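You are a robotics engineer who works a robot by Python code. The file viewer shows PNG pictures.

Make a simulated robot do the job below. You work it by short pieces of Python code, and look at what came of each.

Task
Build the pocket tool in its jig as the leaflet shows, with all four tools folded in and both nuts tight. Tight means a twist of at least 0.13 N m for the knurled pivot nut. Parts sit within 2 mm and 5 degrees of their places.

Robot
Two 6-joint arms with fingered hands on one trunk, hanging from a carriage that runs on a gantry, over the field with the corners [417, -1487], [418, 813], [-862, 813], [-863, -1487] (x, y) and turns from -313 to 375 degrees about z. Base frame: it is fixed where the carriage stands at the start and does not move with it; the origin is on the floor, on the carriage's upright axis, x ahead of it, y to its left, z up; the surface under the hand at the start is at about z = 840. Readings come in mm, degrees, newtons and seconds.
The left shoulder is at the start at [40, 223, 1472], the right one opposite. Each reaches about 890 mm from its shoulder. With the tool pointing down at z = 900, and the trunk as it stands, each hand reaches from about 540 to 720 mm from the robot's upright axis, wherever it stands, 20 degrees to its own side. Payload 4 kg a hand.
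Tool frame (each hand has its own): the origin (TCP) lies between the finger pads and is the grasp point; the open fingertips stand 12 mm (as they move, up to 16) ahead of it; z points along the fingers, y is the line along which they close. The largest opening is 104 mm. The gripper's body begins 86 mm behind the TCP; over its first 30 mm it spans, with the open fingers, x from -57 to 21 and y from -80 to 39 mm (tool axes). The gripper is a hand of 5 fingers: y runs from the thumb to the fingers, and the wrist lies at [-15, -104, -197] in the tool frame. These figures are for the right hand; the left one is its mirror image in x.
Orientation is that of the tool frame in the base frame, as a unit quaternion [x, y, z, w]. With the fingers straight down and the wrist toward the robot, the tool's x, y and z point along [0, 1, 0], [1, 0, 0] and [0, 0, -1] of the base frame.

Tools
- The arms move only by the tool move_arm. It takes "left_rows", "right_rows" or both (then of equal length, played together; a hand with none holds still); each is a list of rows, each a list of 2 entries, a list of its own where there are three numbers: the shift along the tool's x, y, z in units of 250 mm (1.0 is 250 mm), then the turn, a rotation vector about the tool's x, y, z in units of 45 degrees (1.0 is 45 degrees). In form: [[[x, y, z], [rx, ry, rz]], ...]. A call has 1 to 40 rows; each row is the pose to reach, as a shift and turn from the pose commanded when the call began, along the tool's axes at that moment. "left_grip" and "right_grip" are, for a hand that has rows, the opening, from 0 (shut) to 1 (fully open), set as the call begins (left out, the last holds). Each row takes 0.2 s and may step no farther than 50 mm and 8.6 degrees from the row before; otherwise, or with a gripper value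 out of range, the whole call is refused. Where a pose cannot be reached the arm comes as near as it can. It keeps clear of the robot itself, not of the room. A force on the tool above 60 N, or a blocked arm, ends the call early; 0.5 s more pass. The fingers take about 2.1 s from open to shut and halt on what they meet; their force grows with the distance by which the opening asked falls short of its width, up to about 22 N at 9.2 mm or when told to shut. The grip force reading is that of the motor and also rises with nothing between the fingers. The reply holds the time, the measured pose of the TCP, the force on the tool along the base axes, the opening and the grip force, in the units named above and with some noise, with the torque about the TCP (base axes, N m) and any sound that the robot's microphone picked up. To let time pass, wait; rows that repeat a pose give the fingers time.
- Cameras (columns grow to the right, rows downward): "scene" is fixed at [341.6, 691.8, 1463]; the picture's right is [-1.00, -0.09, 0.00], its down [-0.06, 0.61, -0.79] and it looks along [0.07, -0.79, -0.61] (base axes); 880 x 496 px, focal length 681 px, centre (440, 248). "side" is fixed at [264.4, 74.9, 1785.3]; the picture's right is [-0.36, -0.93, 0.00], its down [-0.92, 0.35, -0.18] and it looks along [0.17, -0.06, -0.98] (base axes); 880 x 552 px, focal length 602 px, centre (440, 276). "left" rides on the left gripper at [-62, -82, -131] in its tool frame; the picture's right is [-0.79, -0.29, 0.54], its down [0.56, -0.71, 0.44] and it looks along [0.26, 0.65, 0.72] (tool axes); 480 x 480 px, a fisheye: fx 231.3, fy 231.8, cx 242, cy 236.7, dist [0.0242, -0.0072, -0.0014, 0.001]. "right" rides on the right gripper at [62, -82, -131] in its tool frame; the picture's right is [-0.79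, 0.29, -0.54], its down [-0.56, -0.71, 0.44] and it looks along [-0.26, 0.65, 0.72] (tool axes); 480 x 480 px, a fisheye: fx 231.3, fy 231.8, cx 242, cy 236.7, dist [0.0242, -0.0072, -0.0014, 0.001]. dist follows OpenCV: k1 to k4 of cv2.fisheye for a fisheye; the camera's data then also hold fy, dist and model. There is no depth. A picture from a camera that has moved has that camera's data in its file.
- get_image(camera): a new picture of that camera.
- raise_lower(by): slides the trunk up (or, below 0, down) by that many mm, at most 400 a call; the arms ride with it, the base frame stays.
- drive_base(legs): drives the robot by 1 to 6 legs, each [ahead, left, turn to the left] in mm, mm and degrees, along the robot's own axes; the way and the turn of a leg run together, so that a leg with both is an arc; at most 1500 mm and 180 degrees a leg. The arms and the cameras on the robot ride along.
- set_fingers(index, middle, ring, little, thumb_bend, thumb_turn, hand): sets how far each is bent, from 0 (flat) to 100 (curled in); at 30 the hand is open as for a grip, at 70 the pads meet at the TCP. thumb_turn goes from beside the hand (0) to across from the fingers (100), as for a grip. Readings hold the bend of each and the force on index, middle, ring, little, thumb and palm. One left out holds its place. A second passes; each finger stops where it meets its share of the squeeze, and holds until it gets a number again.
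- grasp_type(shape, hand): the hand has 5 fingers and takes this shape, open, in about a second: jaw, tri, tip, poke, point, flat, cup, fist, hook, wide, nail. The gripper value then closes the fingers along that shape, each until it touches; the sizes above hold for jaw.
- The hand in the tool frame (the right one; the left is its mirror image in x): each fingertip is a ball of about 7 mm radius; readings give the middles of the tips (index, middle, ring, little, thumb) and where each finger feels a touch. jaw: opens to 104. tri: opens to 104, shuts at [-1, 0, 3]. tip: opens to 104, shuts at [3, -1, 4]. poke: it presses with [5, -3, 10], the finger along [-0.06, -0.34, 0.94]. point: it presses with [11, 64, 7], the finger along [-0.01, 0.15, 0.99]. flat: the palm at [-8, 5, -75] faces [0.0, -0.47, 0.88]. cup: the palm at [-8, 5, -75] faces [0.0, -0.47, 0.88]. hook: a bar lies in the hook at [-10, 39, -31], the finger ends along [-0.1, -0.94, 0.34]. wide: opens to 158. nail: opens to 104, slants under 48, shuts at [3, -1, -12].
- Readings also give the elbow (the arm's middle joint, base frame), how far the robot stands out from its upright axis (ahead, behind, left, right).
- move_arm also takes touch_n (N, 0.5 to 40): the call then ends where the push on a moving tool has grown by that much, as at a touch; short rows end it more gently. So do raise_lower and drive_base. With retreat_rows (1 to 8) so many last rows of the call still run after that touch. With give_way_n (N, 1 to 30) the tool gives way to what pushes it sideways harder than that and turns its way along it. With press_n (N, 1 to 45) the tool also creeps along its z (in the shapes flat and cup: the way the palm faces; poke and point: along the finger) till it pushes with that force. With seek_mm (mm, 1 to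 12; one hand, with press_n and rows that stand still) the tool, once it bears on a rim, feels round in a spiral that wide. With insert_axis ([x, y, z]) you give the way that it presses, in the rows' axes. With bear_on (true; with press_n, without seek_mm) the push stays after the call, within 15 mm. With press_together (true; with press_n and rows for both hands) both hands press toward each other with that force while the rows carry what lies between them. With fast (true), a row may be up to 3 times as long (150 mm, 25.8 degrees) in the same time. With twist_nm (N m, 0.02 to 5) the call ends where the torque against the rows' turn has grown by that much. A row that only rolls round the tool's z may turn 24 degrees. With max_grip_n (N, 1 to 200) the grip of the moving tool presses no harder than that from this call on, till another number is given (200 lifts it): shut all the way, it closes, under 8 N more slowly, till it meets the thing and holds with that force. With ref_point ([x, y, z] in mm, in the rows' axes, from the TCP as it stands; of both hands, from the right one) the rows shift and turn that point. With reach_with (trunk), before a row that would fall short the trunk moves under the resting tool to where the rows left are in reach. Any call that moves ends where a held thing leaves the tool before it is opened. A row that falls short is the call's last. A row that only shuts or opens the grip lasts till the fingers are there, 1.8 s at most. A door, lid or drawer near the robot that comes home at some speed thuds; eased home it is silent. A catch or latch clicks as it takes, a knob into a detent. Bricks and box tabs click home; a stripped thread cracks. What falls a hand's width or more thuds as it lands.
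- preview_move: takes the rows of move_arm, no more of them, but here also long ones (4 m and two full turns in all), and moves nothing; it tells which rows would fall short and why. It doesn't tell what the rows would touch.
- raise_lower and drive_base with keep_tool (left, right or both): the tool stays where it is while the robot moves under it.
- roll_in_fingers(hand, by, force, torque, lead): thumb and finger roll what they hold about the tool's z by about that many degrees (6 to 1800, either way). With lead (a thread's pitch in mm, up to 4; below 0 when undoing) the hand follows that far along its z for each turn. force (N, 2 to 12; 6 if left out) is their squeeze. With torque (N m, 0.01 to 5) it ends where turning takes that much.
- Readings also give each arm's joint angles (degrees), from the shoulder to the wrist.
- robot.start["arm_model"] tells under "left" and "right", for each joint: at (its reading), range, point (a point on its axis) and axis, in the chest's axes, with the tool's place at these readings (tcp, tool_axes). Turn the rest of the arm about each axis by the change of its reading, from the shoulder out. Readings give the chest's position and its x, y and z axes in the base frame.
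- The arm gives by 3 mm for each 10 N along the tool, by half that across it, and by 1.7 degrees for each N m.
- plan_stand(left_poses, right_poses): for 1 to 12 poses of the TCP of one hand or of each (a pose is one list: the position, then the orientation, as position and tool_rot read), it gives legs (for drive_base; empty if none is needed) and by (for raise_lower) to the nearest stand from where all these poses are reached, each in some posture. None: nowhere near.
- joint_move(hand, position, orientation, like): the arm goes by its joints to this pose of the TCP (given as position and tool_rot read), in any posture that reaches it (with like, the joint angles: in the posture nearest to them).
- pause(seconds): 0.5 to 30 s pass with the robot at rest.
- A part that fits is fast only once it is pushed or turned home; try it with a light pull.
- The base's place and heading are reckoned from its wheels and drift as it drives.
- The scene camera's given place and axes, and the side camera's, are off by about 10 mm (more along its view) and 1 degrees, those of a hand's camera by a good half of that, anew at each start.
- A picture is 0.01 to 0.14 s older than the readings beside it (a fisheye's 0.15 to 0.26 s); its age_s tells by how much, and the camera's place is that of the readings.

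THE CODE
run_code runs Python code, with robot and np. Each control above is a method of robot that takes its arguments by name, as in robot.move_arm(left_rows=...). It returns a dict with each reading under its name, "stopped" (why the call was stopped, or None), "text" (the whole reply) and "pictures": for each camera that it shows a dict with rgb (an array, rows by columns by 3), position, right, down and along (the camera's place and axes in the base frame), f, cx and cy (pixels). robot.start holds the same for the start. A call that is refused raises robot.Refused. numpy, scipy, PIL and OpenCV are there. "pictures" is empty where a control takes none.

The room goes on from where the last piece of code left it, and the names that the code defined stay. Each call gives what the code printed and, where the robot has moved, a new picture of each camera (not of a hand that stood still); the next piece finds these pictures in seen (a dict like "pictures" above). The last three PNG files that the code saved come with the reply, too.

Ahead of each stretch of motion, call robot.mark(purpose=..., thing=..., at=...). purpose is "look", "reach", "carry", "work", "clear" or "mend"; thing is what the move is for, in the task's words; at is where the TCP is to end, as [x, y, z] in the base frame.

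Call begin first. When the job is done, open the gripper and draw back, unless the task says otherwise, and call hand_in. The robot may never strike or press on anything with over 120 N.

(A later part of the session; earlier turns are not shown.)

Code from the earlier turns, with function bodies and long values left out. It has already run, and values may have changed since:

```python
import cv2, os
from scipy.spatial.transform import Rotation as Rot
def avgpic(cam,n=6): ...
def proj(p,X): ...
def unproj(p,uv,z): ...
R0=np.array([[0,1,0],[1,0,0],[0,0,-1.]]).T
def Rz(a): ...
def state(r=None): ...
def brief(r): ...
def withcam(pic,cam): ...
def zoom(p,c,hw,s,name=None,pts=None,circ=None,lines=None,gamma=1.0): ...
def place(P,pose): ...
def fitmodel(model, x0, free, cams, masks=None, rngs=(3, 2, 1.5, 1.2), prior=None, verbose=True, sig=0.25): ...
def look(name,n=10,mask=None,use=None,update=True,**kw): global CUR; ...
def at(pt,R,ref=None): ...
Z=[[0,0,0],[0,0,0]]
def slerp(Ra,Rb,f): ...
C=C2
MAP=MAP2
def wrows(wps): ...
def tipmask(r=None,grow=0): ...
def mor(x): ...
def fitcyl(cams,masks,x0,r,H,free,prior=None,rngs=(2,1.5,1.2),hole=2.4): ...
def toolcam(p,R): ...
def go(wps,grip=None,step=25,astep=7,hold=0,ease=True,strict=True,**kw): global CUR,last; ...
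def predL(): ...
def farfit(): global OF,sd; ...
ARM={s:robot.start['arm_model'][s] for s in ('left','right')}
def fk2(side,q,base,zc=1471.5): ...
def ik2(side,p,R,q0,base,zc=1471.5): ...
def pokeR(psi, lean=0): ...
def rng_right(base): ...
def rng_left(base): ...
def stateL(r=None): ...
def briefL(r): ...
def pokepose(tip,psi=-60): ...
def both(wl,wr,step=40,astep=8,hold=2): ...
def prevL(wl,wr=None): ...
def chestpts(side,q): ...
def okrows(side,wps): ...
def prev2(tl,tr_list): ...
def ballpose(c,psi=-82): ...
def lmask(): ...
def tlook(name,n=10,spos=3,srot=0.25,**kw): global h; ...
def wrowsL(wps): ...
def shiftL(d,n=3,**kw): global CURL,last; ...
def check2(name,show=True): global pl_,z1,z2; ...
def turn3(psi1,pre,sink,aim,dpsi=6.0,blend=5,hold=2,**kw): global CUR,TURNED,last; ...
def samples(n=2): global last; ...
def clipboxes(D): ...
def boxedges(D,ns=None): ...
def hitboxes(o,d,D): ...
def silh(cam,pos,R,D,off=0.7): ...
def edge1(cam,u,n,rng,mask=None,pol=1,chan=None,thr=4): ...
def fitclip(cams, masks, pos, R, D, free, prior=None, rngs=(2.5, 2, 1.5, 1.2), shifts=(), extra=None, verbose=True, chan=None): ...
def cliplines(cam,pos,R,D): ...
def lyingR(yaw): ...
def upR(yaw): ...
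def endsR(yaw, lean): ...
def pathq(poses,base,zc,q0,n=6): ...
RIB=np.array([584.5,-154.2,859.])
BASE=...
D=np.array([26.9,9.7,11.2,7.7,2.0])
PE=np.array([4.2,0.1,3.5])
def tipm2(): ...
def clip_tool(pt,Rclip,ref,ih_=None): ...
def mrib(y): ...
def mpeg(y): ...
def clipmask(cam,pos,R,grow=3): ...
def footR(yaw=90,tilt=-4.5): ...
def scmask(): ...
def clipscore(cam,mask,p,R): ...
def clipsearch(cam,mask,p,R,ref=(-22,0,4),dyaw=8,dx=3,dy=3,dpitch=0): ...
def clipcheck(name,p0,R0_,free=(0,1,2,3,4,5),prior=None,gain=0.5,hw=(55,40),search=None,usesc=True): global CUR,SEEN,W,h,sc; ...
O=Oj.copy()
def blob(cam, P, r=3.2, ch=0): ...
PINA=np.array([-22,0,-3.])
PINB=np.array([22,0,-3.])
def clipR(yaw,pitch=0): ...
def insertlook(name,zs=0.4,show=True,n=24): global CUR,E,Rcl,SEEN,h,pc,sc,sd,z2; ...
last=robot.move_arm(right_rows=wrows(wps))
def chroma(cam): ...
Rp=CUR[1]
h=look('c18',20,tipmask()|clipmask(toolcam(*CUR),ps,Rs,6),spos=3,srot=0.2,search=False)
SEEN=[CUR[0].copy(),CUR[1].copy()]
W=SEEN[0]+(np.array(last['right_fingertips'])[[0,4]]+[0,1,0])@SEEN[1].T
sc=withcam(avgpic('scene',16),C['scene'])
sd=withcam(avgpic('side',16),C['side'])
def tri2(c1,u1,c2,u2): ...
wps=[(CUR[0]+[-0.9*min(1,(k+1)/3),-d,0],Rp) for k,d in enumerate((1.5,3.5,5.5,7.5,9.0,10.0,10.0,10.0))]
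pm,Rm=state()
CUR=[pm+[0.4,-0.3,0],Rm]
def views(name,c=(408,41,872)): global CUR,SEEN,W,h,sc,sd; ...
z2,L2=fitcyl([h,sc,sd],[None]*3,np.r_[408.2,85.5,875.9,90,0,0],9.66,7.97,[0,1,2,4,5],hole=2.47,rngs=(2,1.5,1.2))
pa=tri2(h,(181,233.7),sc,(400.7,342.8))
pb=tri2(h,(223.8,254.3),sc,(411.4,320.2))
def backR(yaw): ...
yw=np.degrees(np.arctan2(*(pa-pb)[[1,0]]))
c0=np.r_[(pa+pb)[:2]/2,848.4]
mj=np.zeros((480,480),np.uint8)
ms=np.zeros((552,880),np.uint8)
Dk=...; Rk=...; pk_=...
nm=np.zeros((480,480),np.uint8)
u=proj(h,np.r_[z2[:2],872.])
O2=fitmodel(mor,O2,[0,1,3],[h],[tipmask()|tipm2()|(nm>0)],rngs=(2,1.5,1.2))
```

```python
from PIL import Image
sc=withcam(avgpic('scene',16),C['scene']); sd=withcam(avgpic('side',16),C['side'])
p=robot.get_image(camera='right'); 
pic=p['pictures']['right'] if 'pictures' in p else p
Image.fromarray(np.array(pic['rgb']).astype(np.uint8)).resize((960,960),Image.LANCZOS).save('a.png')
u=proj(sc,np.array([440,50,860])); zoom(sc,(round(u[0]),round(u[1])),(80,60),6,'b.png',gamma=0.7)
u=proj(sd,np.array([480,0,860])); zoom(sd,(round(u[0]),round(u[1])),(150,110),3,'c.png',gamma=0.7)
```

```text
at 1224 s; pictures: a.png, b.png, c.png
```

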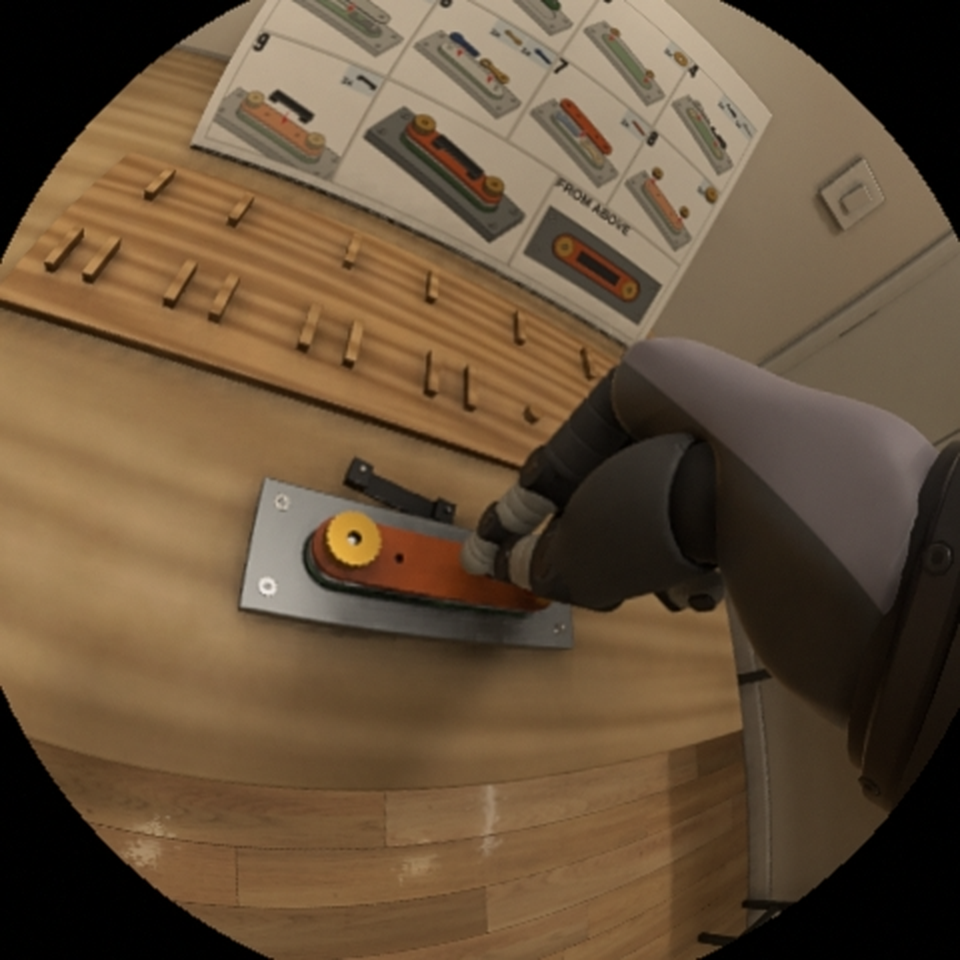

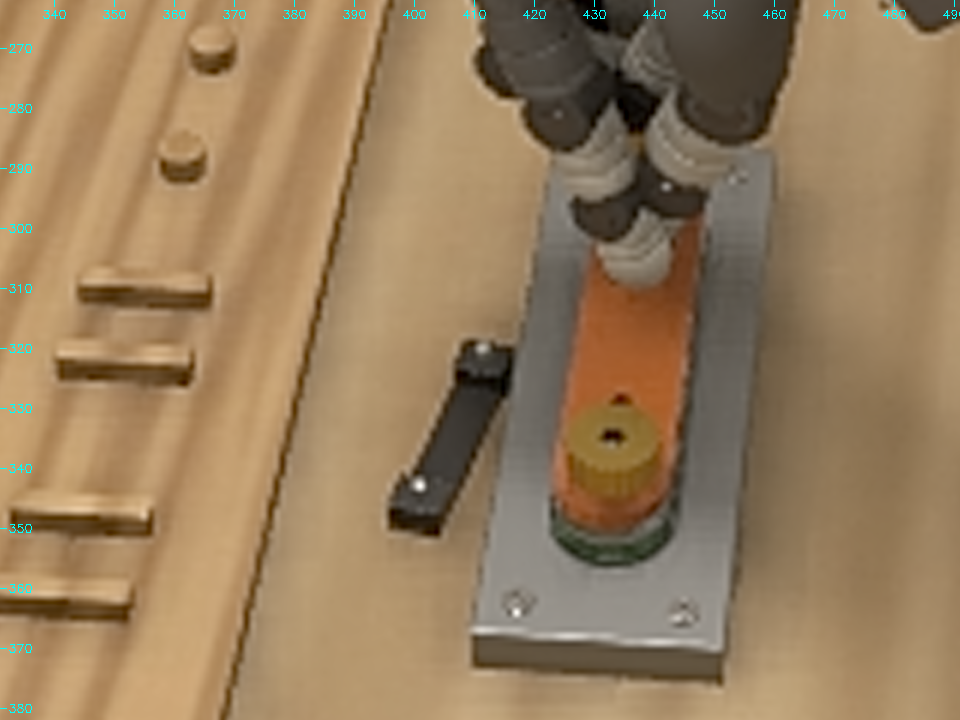

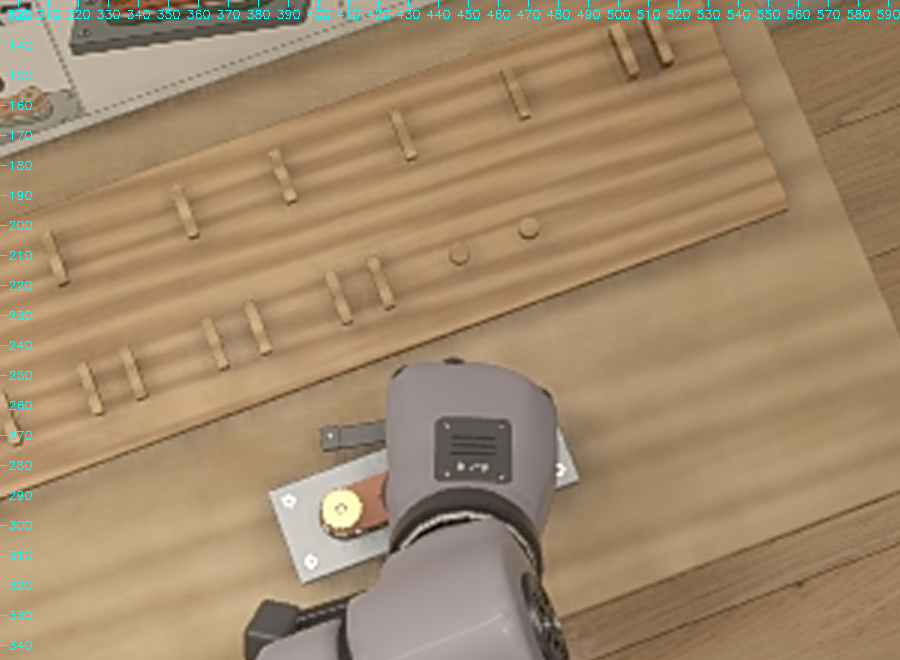

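```python
np.set_printoptions(precision=2,suppress=True)
print(pk_,RIB,list(MAP.keys()),ARM['right']['range'])
q0=last['right_joint angles']
u=np.array([np.cos(np.radians(79)),np.sin(np.radians(79)),0]); wv=np.array([u[1],-u[0],0])
for ln in (0,15,25):
    P=[(CUR[0],CUR[1]),(CUR[0]+[5,0,25],Rz(15)@CUR[1]),at(pk_+3*wv+[0,0,35],endsR(79,ln),PE),at(pk_+3*wv+[0,0,1],endsR(79,ln),PE),at([470,50,900],endsR(85,0),PE),at([600,-154,890],endsR(89,-46),PE),at([600,-154,866],endsR(89,-50),PE)]
    o,w=pathq(P,BASE,1472,q0); print(ln,w); print(np.array(o))
for b in [(100,310,-1.3),(100,200,-1.3),(100,100,-1.3),(200,100,-1.3),(0,100,-1.3),(200,310,-1.3)]:
    for t in (-46,-55,-62):
        q,e=ik2('right',*at([600,-154,866],endsR(89,t),PE),o[-1],b,1472); print(b,t,q,round(e,2))
```

```text
[445.95  57.71 847.4 ] [ 584.5 -154.2  859. ] ['jig', 'board', 'ribA', 'ribB', 'ribC'] [[-66.0, 170.0], [-23.0, 147.0], [0.0, 0.0], [2.0, 144.0], [-164.0, 164.0], [-115.0, 115.0], [-172.0, 172.0]]
0 4.888534022029489e-12
[[ -27.23   -8.06    0.    107.23  -21.76  -45.14   24.58]
 [ -27.64   -3.34    0.    114.99   -5.44  -50.49    4.5 ]
 [  -7.     13.68    0.     99.52   48.78  -80.45  -73.18]
 [  -5.5    12.21    0.     92.06   48.33  -76.84  -78.09]
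 [  -1.84   14.58    0.     97.35   50.64  -86.62  -76.63]
 [  13.56   34.81    0.     52.36  100.52  -60.31 -149.64]
 [  20.75   32.67    0.     34.94  105.54  -63.35 -166.04]]
15 5.6843418860808015e-12
[[ -27.23   -8.06    0.    107.23  -21.76  -45.14   24.58]
 [ -27.64   -3.34    0.    114.99   -5.44  -50.49    4.5 ]
 [   2.38   13.06    0.     88.36   50.74  -92.63  -67.33]
 [   4.2    11.7     0.     80.04   49.29  -88.62  -72.5 ]
 [  -1.84   14.58    0.     97.35   50.64  -86.62  -76.63]
 [  13.56   34.81    0.     52.36  100.52  -60.31 -149.64]
 [  20.75   32.67    0.     34.94  105.54  -63.35 -166.04]]
25 1.7621459846850485e-11
[[ -27.23   -8.06    0.    107.23  -21.76  -45.14   24.58]
 [ -27.64   -3.34    0.    114.99   -5.44  -50.49    4.5 ]
 [   9.06   12.32    0.     78.12   51.52  -99.12  -64.92]
 [  11.55   11.06    0.     68.44   49.49  -94.6   -70.62]
 [  -1.84   14.58    0.     97.35   50.64  -86.62  -76.63]
 [  13.56   34.81    0.     52.36  100.52  -60.31 -149.64]
 [  20.75   32.67    0.     34.94  105.54  -63.35 -166.04]]
(100, 310, -1.3) -46 [  20.21   32.58    0.     38.49  100.65  -62.89 -158.72] 0.0
(100, 310, -1.3) -55 [  19.26   32.86    0.     34.79  110.81  -62.71 -172.  ] 2.14
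(100, 310, -1.3) -62 [  13.21   33.42    0.     43.75  114.76  -57.85 -172.  ] 13.92
(100, 200, -1.3) -46 [   4.89   24.57    0.     69.66   87.39  -50.91 -138.65] 0.0
(100, 200, -1.3) -55 [   3.71   25.41    0.     66.06  101.04  -48.19 -155.83] 0.0
(100, 200, -1.3) -62 [   4.3    25.7     0.     60.37  112.85  -49.31 -171.35] 0.0
(100, 100, -1.3) -46 [   0.69   12.6     0.     80.56   69.64  -47.99 -128.66] 0.0
(100, 100, -1.3) -55 [  -1.09   13.9     0.     78.46   83.03  -42.85 -145.13] 0.0
(100, 100, -1.3) -62 [  -1.33   15.04    0.     74.58   96.72  -41.33 -161.4 ] 0.0
(200, 100, -1.3) -46 [ -16.35   16.08    0.     96.12   72.81  -43.8  -128.09] 0.0
(200, 100, -1.3) -55 [ -17.75   17.61    0.     93.03   88.38  -38.53 -146.91] 0.0
(200, 100, -1.3) -62 [ -17.69   18.89    0.     88.49  104.19  -37.57 -165.29] 0.0
(0, 100, -1.3) -46 [  21.56   10.11    0.     53.76   71.95  -48.57 -137.91] 0.0
(0, 100, -1.3) -55 [  19.81   11.34    0.     51.97   85.4   -45.3  -154.27] 0.0
(0, 100, -1.3) -62 [  20.42   12.39    0.     46.4    98.82  -45.44 -170.9 ] 0.0
(200, 310, -1.3) -46 [  -5.48   40.34    0.     65.17  113.99  -54.26 -154.78] 0.0
(200, 310, -1.3) -55 [  -4.88   39.63    0.     58.33  125.73  -56.49 -171.85] 0.0
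(200, 310, -1.3) -62 [  -6.88   39.99    0.     61.7   126.85  -53.52 -172.  ] 18.01
at 1224 s; pictures: none, as the robot has not moved
```

```python
h=withcam(avgpic('right',16),toolcam(*SEEN))
zoom(h,(195,180),(60,35),8,'a.png',gamma=0.7)
zoom(sc,(350,335),(30,40),11,'b.png',gamma=0.8)
zoom(sd,(395,232),(40,25),11,'c.png',gamma=0.9)
for z in (850,855,859):
    print(z,[np.round(unproj(sc,np.array(u_),z),1).tolist() for u_ in [(365.5,309),(362.5,322),(356,347.5),(352,361)]])
```

```text
850 [[506.4, 20.2, 850.0], [505.8, 45.7, 850.0], [505.5, 92.5, 850.0], [506.0, 115.8, 850.0]]
855 [[505.1, 25.6, 855.0], [504.5, 50.8, 855.0], [504.2, 97.3, 855.0], [504.7, 120.4, 855.0]]
859 [[504.1, 29.9, 859.0], [503.5, 55.0, 859.0], [503.1, 101.1, 859.0], [503.6, 124.1, 859.0]]
at 1227 s; pictures: a.png, b.png, c.png
```

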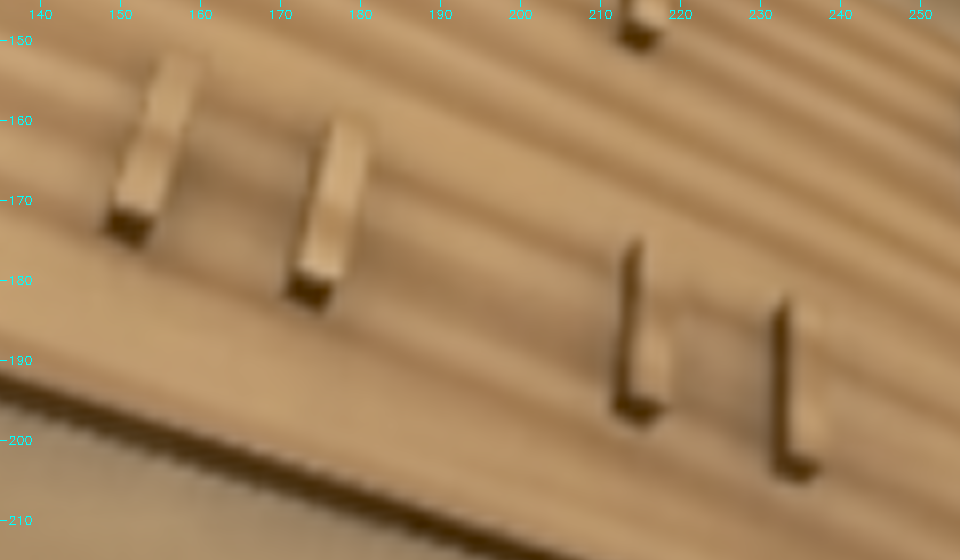

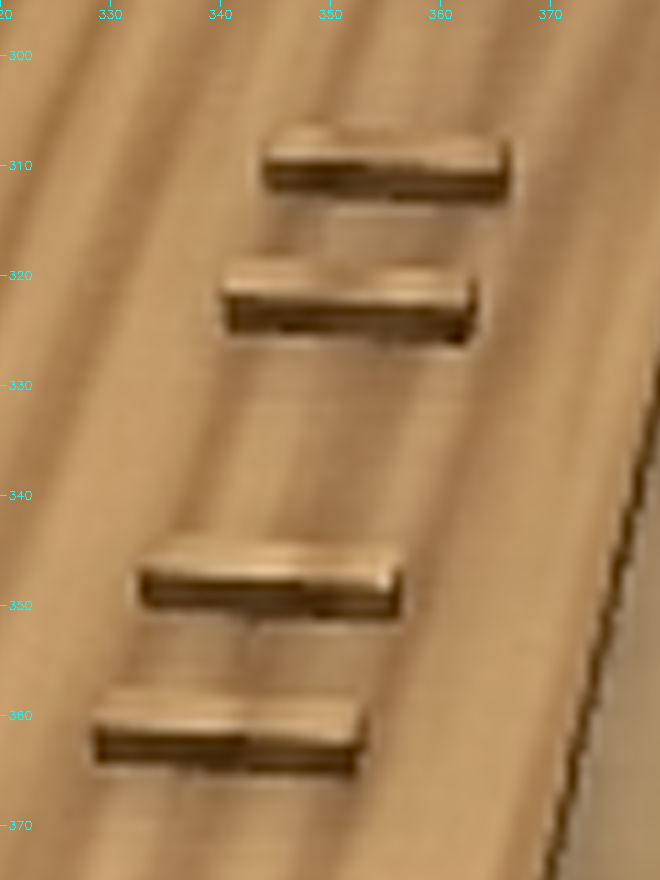

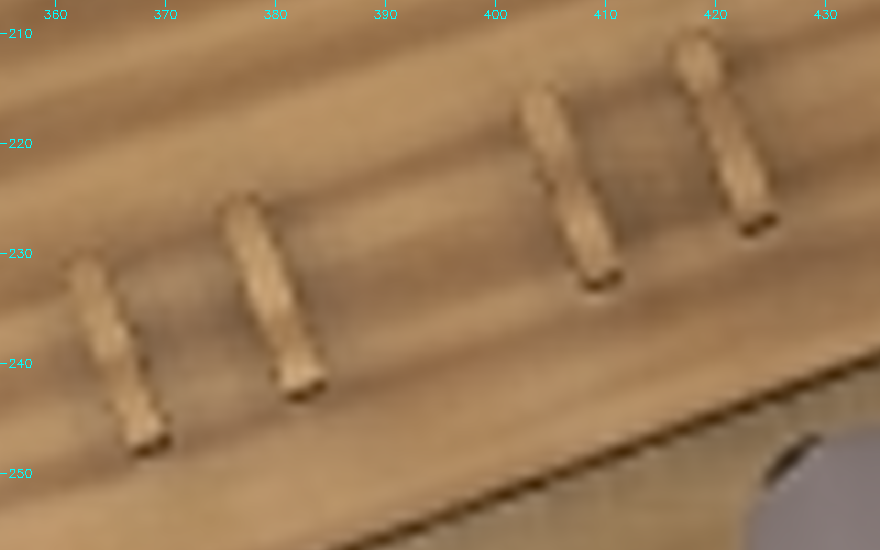

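```python
LEAN=18
tgt=at(pk_+3.3*wv+[0,0,24],endsR(79,LEAN),PE)
wps=[(CUR[0]+[3,2,16],Rz(4)@CUR[1]),(np.array([432,48,912.]),slerp(CUR[1],tgt[1],0.55)),(tgt[0]+[0,0,20],tgt[1]),tgt]
print(robot.preview_move(right_rows=wrows(wps))['text'])
robot.mark(purpose='mend',thing='clip',at=np.round(tgt[0]).tolist())
go(wps,grip=66/104,step=16,astep=7,hold=1,max_grip_n=5)
```

```text
every row is in reach
right fingertips at the last pose, as now bent (base frame): [[448.0, 56.0, 873.0], [476.0, 48.0, 915.0], [491.0, 38.0, 918.0], [507.0, 30.0, 920.0], [457.0, 57.0, 871.0]]
t 1233.9 pos [452.3  55.6 874.9] rpy [17.71  2.23 72.05] F [-0.5, -0.8, 0.2]  T [-0.01, 0.02, 0.01] w 65.8 gf 0.1 ff [0.0, 0.1, 0.1, 0.0, 0.1, 0.0] stopped None
   tips [9.2, 38.9, 3.8] [0.4, -41.3, 3.0] q [4.5, 12.4, 0.0, 83.7, 50.4, -93.5, -67.9]
   >> right joints allow a turn about the tool's z of: [100.0, -40.0]
at 1234 s; pictures: scene, right, side
```

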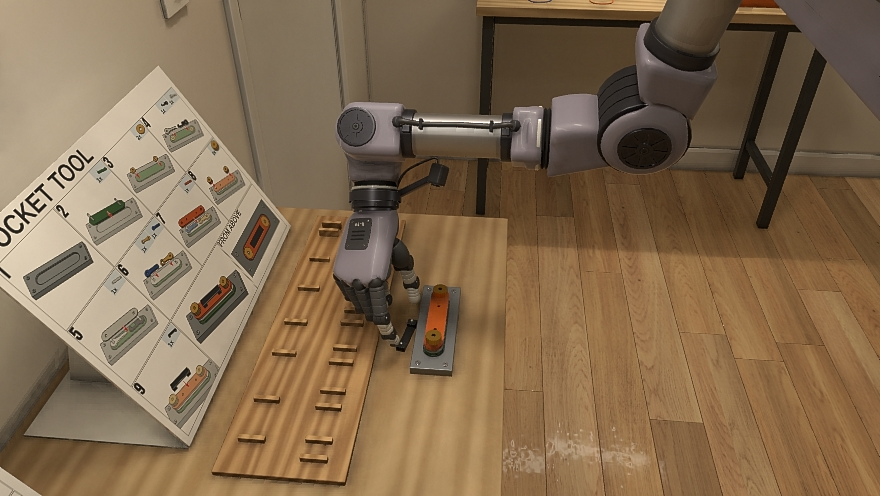

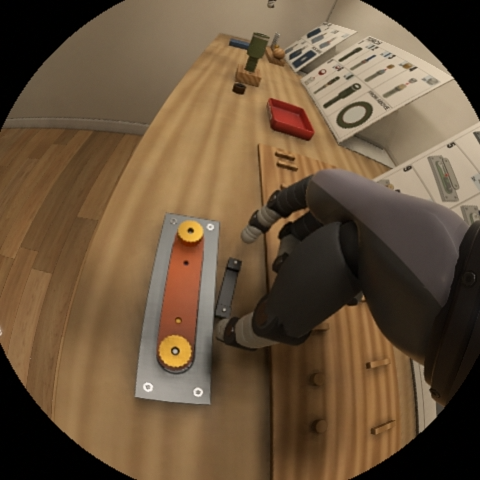

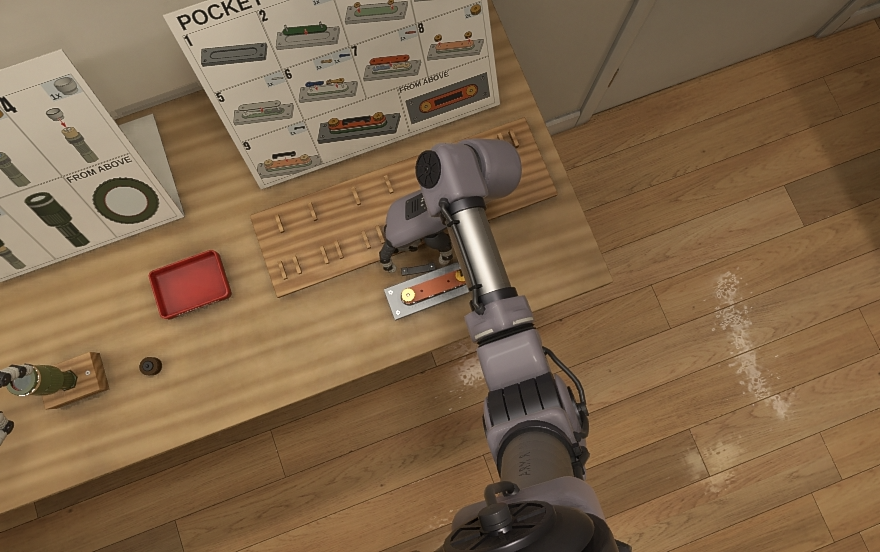

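```python
pk,Rk2=clipcheck('bk1',pk_,Rk,free=(0,1,5),prior={0:2,1:2,5:5},gain=0.75,hw=(60,55))
print(W,SEEN[0]-CUR[0])
sd=withcam(avgpic('side',16),C['side'])
u_=proj(sd,pk); zoom(sd,(round(u_[0]),round(u_[1])),(40,30),11,'c.png',gamma=0.7,lines=[cliplines(sd,pk,Rk2,D)],circ=[(W[0],7),(W[1],8)])
u_=proj(sc,pk+[10,0,20]); zoom(sc,(round(u_[0]),round(u_[1])),(60,50),8,'b.png',gamma=0.7,lines=[cliplines(sc,pk,Rk2,D)],circ=[(W[0],7),(W[1],8)])
```

```text
loc d [ 0.9  -0.38 -1.05  0.14  0.22  0.09] sd [0.32 0.3  0.15] n 392 med 0.30 tool [453.68  55.04 873.41] [17.68  2.57 72.23]
   seen - expected [-0.32 -0.47 -0.03] [-0.39 -0.08  0.08]
clip [446.17  58.74 847.4    0.     0.     1.63  26.9    9.7   11.2    7.7    2.  ] sd [0.08 0.14 0.24] [(73, 0.31)]
tips in clip frame [[38.4, 4.0, -23.4], [-42.2, 0.8, -25.1]] pins [[442.6, 37.04, 850.4], [449.75, 80.45, 850.4]] h axis [ 0.  0. -1.] yaw 80.65457723994848
[[456.39  95.99 870.8 ]
 [440.12  16.97 872.48]] [-0.08 -0.12 -0.01]
at 1234 s; pictures: a.png, c.png, b.png
```

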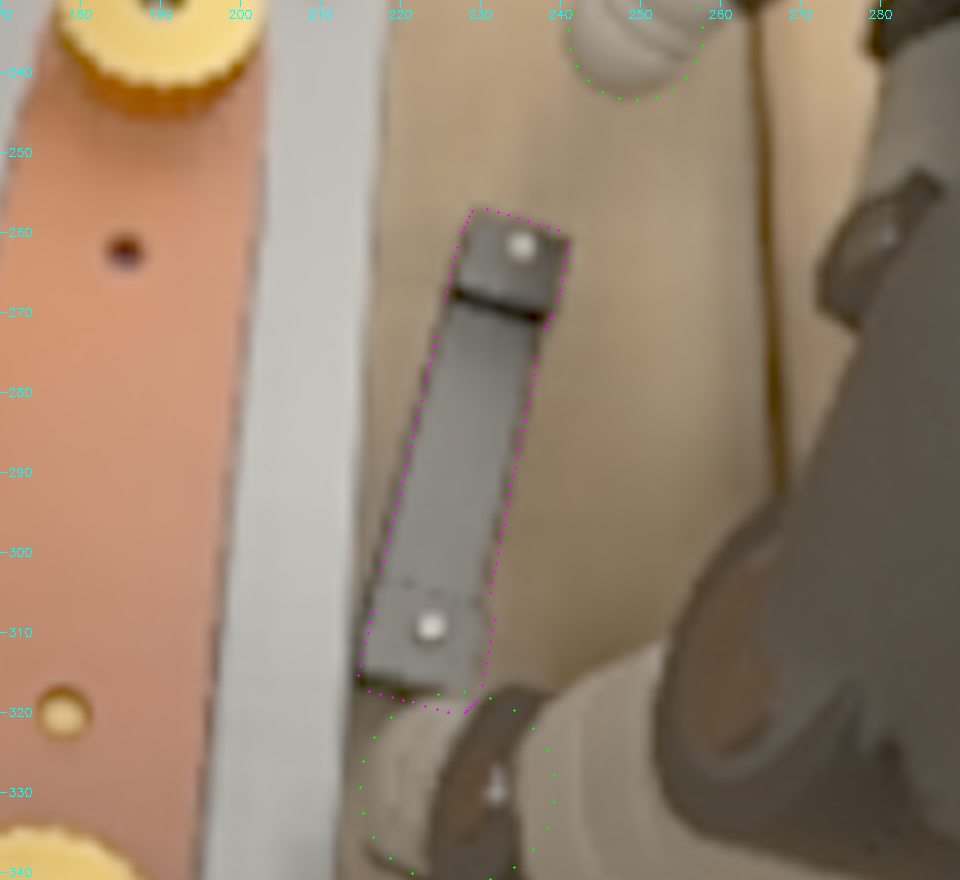

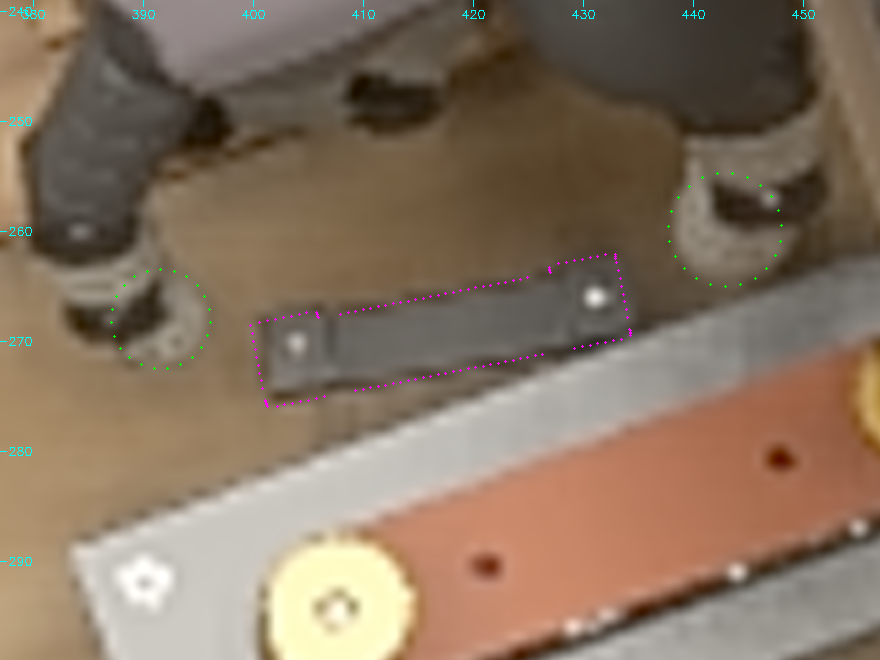

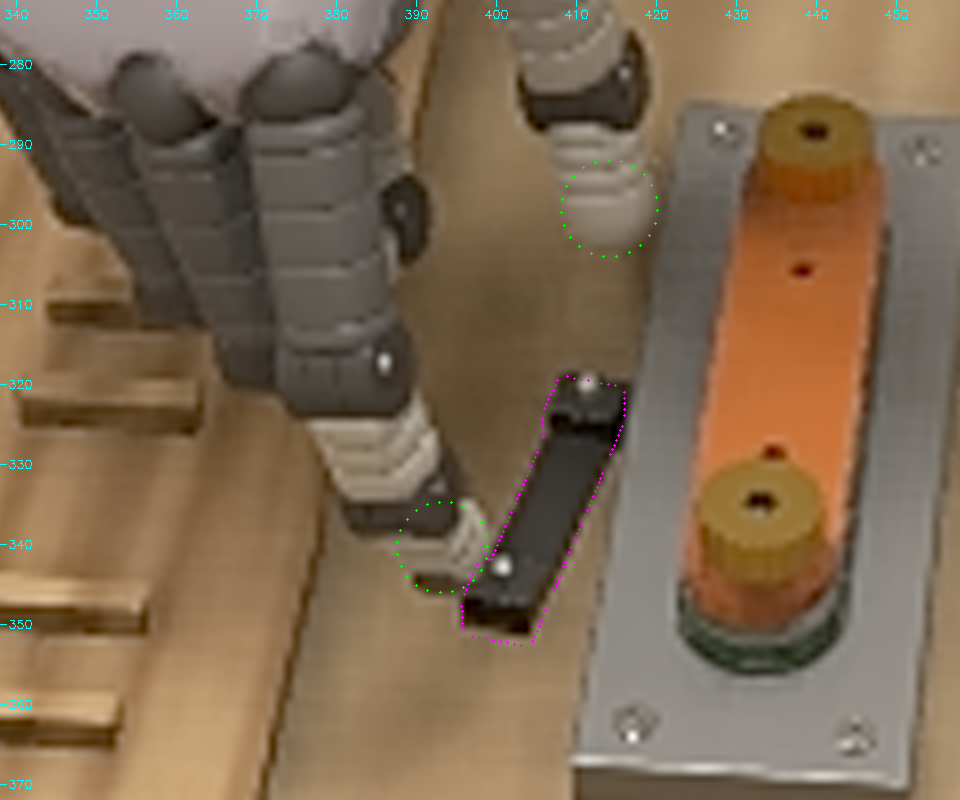

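```python
def pinchpose(pt,yaw,lean,ti,tt):
    ti,tt=np.array(ti,float),np.array(tt,float); a=ti-tt; a/=np.linalg.norm(a); z=np.array([0,0,1.]); z=z-a*(z@a); z/=np.linalg.norm(z); T=np.c_[a,z,np.cross(a,z)]
    u=np.array([np.cos(np.radians(yaw)),np.sin(np.radians(yaw)),0]); zz=Rot.from_rotvec(u*np.radians(lean)).as_matrix()@[0,0,-1.]; R=np.c_[u,zz,np.cross(u,zz)]@T.T
    return np.array(pt,float)-R@((ti+tt)/2),R
TI,TT=[8.3,32.3,4.0],[0.15,-32.1,3.2]
wv=Rk2[:,1]; print(wv)
tgt=pinchpose(np.r_[pk[:2],850.0]+2.4*wv,81.5,LEAN,TI,TT); print(tgt[0],Rot.from_matrix(tgt[1]@R0.T).as_euler('xyz',degrees=True))
robot.mark(purpose='reach',thing='clip',at=np.round(tgt[0]).tolist())
go([(tgt[0]+[0.5,0,13],tgt[1]),tgt],grip=60/104,step=5,hold=1,touch_n=3,strict=False)
pk,Rk2=clipcheck('bk2',pk,Rk2,free=(0,1,5),prior={0:1,1:1,5:3},gain=0.75,hw=(60,55))
print(W)
sd=withcam(avgpic('side',16),C['side'])
u_=proj(sd,pk); zoom(sd,(round(u_[0]),round(u_[1])),(40,30),11,'c.png',gamma=0.7,lines=[cliplines(sd,pk,Rk2,D)],circ=[(W[0],7),(W[1],8)])
u_=proj(sc,pk+[10,0,20]); zoom(sc,(round(u_[0]),round(u_[1])),(60,50),8,'b.png',gamma=0.7,lines=[cliplines(sc,pk,Rk2,D)],circ=[(W[0],7),(W[1],8)])
```

```text
[ 0.99 -0.16  0.  ]
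[453.47  56.94 852.12] [17.95  1.56 74.42]
t 1235.5 pos [452.8  57.7 853. ] rpy [18.29  1.34 74.5 ] F [-0.1, 0.2, 0.7]  T [-0.02, 0.0, 0.0] w 60.9 gf 0.0 ff [0.0, 0.0, 0.0, 0.0, 0.0, 0.0] stopped None
   tips [9.5, 35.8, 3.4] [0.2, -37.4, 3.1] q [6.9, 11.3, 0.0, 76.5, 49.7, -92.3, -73.5]
   >> right joints allow a turn about the tool's z of: [110.0, -60.0]
loc d [-0.34 -0.02 -2.31 -0.4   0.32  0.17] sd [0.31 0.4  0.14] n 317 med 0.40 tool [453.49  57.77 853.34] [18.27  1.18 74.95]
   seen - expected [0.02 0.83 1.21] [0.45 0.21 0.53]
clip [445.75  58.46 847.4    0.     0.    -1.55  26.9    9.7   11.2    7.7    2.  ] sd [0.09 0.32 0.24] [(62, 0.27)]
tips in clip frame [[38.2, 0.3, -4.9], [-35.5, 3.9, -3.8]] pins [[441.59, 36.86, 850.4], [449.9, 80.07, 850.4]] h axis [ 0.  0. -1.] yaw 79.10736666522347
[[453.3   95.92 852.33]
 [442.9   22.86 851.21]]
at 1236 s; pictures: scene, right, side, a.png, c.png, b.png
```

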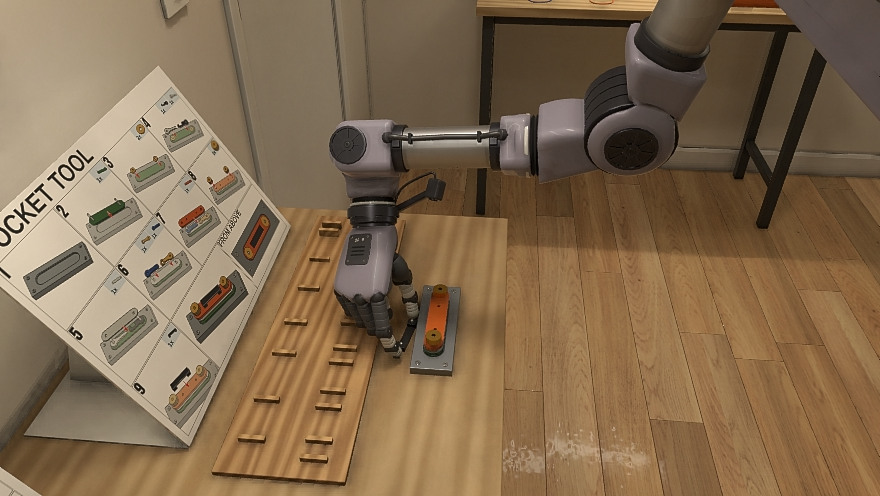

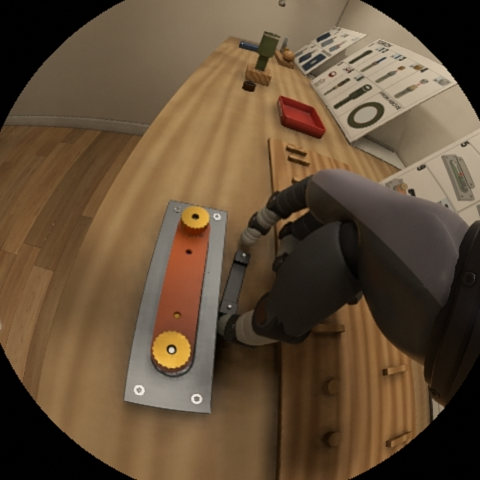

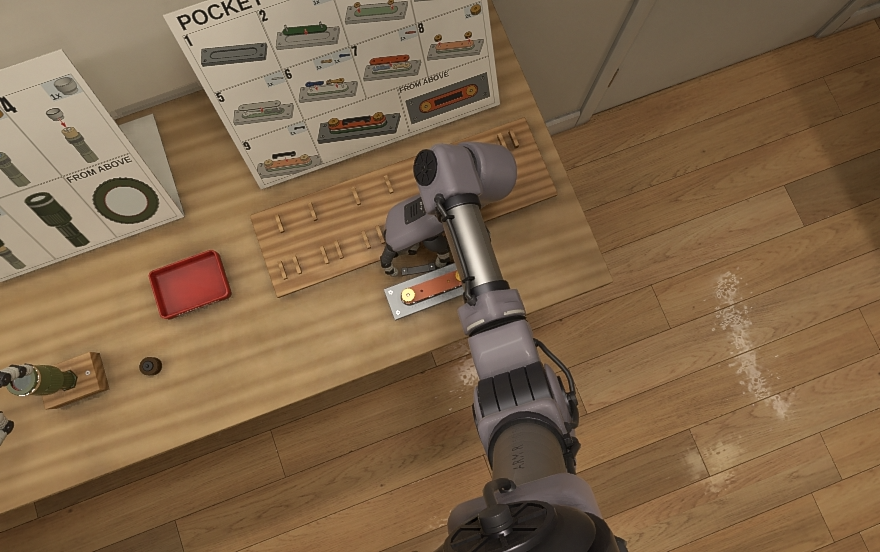

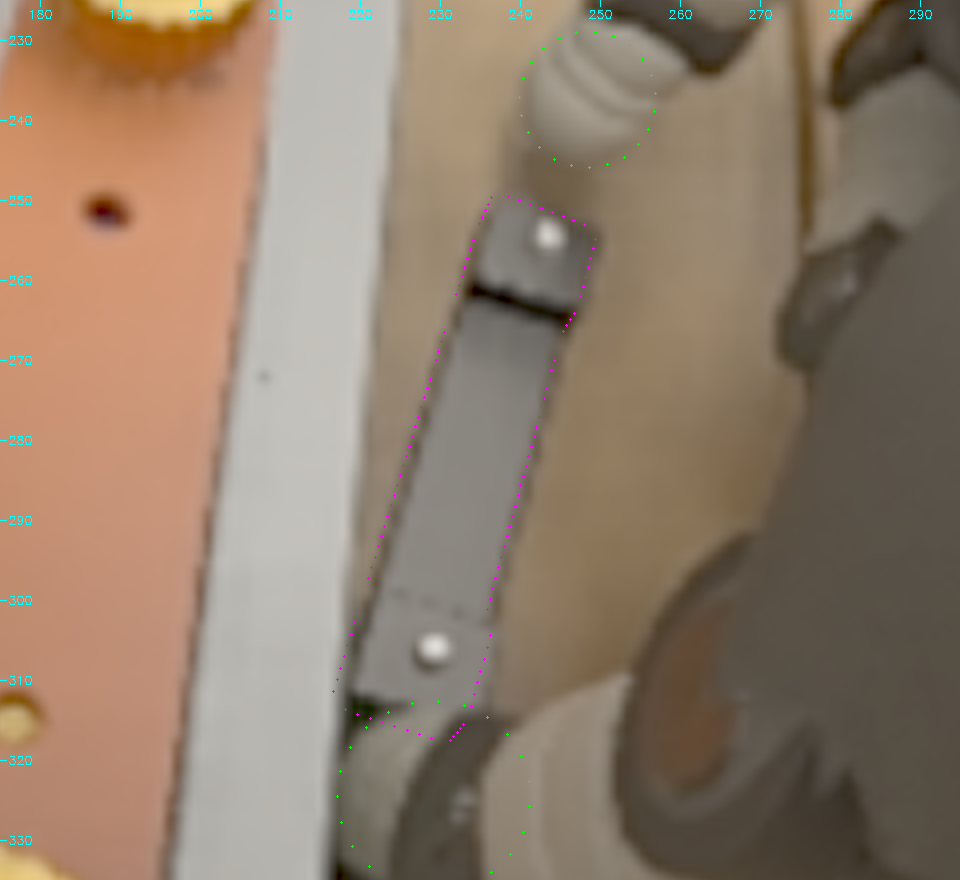

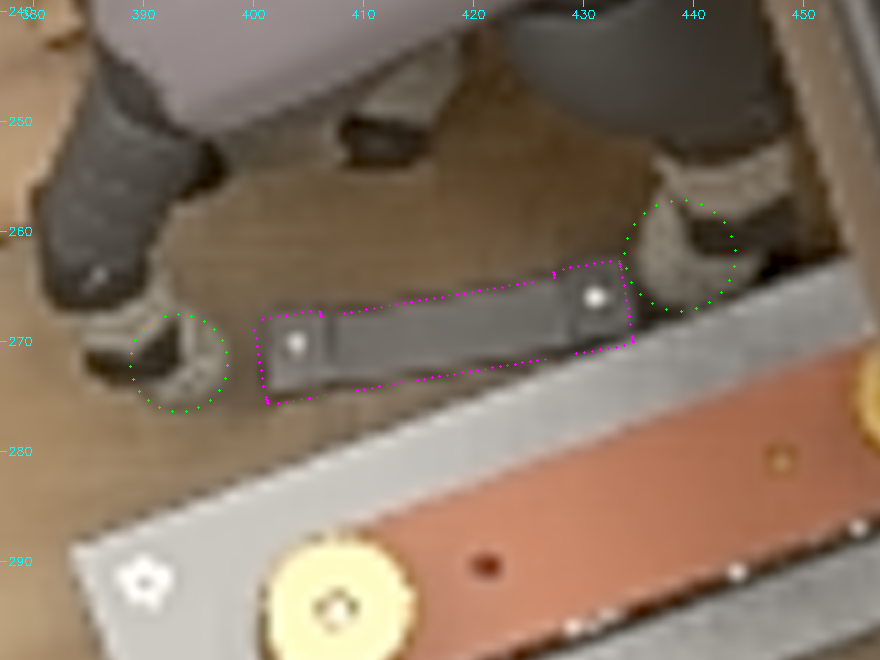

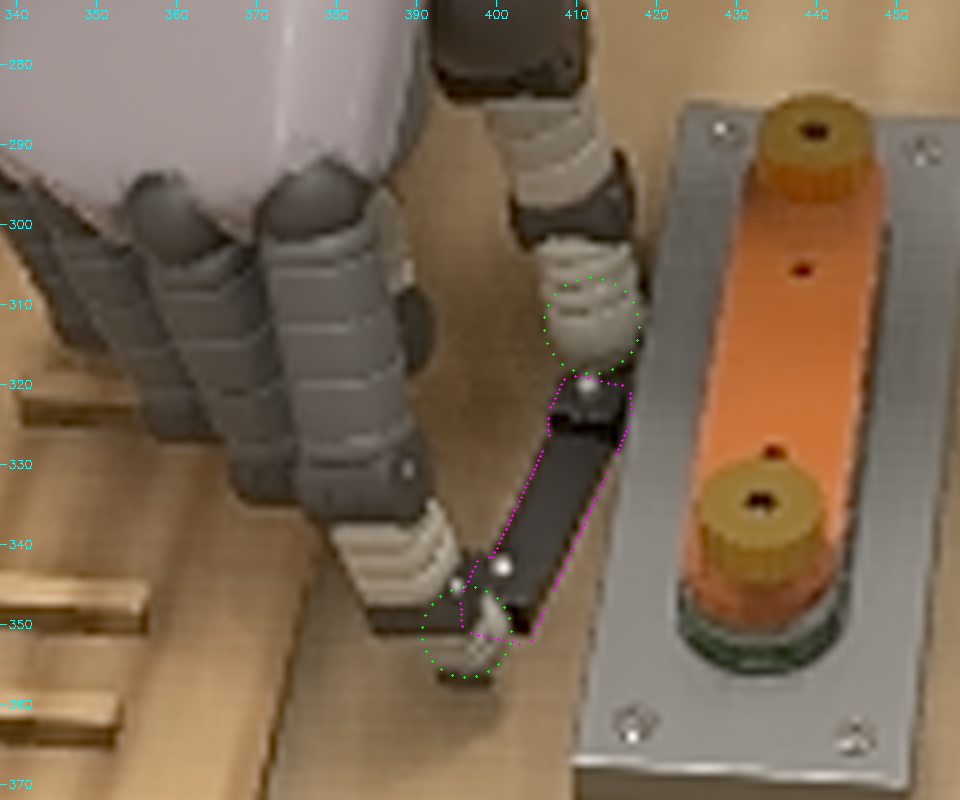

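```python
pk=np.array([445.95,58.5,847.4]); Rk2=backR(80.0); wv=Rk2[:,1]
tgt=pinchpose(np.r_[pk[:2],849.5]+1.3*wv,81.0,LEAN,TI,TT)
print(tgt[0]-CUR[0],np.degrees(Rot.from_matrix(tgt[1]@CUR[1].T).as_rotvec()))
go([tgt],step=2,hold=0,touch_n=3,strict=False)
last=robot.move_arm(right_rows=[Z]*8,press_n=2,insert_axis=(CUR[1].T@[0,0,-1.]).tolist()); brief(last); print(last.get('right_touch'))
pm,Rm=state(); CUR=[np.r_[CUR[0][:2],pm[2]],CUR[1]]
p_,R_=clipcheck('bk3',pk,Rk2,free=(0,1,5),prior={0:1,1:1,5:3},gain=0.75,hw=(60,55))
print(W)
sd=withcam(avgpic('side',16),C['side'])
u_=proj(sd,pk); zoom(sd,(round(u_[0]),round(u_[1])),(40,30),11,'c.png',gamma=0.7,lines=[cliplines(sd,pk,Rk2,D)],circ=[(W[0],7),(W[1],8)])
u_=proj(sc,pk+[10,0,20]); zoom(sc,(round(u_[0]),round(u_[1])),(60,50),8,'b.png',gamma=0.7,lines=[cliplines(sc,pk,Rk2,D)],circ=[(W[0],7),(W[1],8)])
```

```text
[-1.34 -0.75 -1.41] [-0.34 -0.16 -0.89]
t 1236.5 pos [451.   57.9 852.7] rpy [17.91  1.58 73.37] F [1.2, -0.2, -0.1]  T [0.0, 0.02, 0.05] w 60.8 gf 0.2 ff [0.0, 0.0, 0.0, 0.0, 1.1, 0.0] stopped None
   tips [9.5, 35.8, 3.4] [-1.4, -37.5, 3.3] q [6.1, 11.4, 0.0, 77.4, 49.8, -91.5, -72.6]
   >> right joints allow a turn about the tool's z of: [110.0, -70.0]
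t 1238.4 pos [451.3  57.9 852.5] rpy [17.9   1.68 73.5 ] F [2.0, 1.0, -0.3] [1.65, 0.31, 1.88] T [-0.01, -0.01, 0.08] w 60.0 gf 0.1 ff [0.0, 0.0, 0.1, 0.1, 2.2, 0.1] stopped None
   tips [9.5, 35.8, 3.4] [0.0, -37.9, 2.5] q [6.2, 11.4, 0.0, 77.3, 49.7, -91.5, -72.6]
   >> right joints allow a turn about the tool's z of: [110.0, -70.0]
[None, None, None, None, [4.4, -40.3, 9.2]]
loc d [ 0.68 -0.08 -0.87  0.09 -0.09  0.08] sd [0.28 0.27 0.12] n 368 med 0.18 tool [453.14  55.7  851.77] [17.7   1.8  73.39]
   seen - expected [ 1.   -1.11 -0.73] [-0.3  -0.17 -0.52]
clip [445.59  58.18 847.4    0.     0.    -1.26  26.9    9.7   11.2    7.7    2.  ] sd [0.09 0.31 0.24] [(61, 0.28)]
tips in clip frame [[36.6, 1.3, -2.9], [-37.7, 3.7, -3.1]] pins [[441.29, 36.6, 850.4], [449.88, 79.75, 850.4]] h axis [ 0.  0. -1.] yaw 78.73985901065885
[[453.99  93.82 850.26]
 [441.85  20.5  850.54]]
at 1238 s; pictures: scene, side, a.png, c.png, b.png
```

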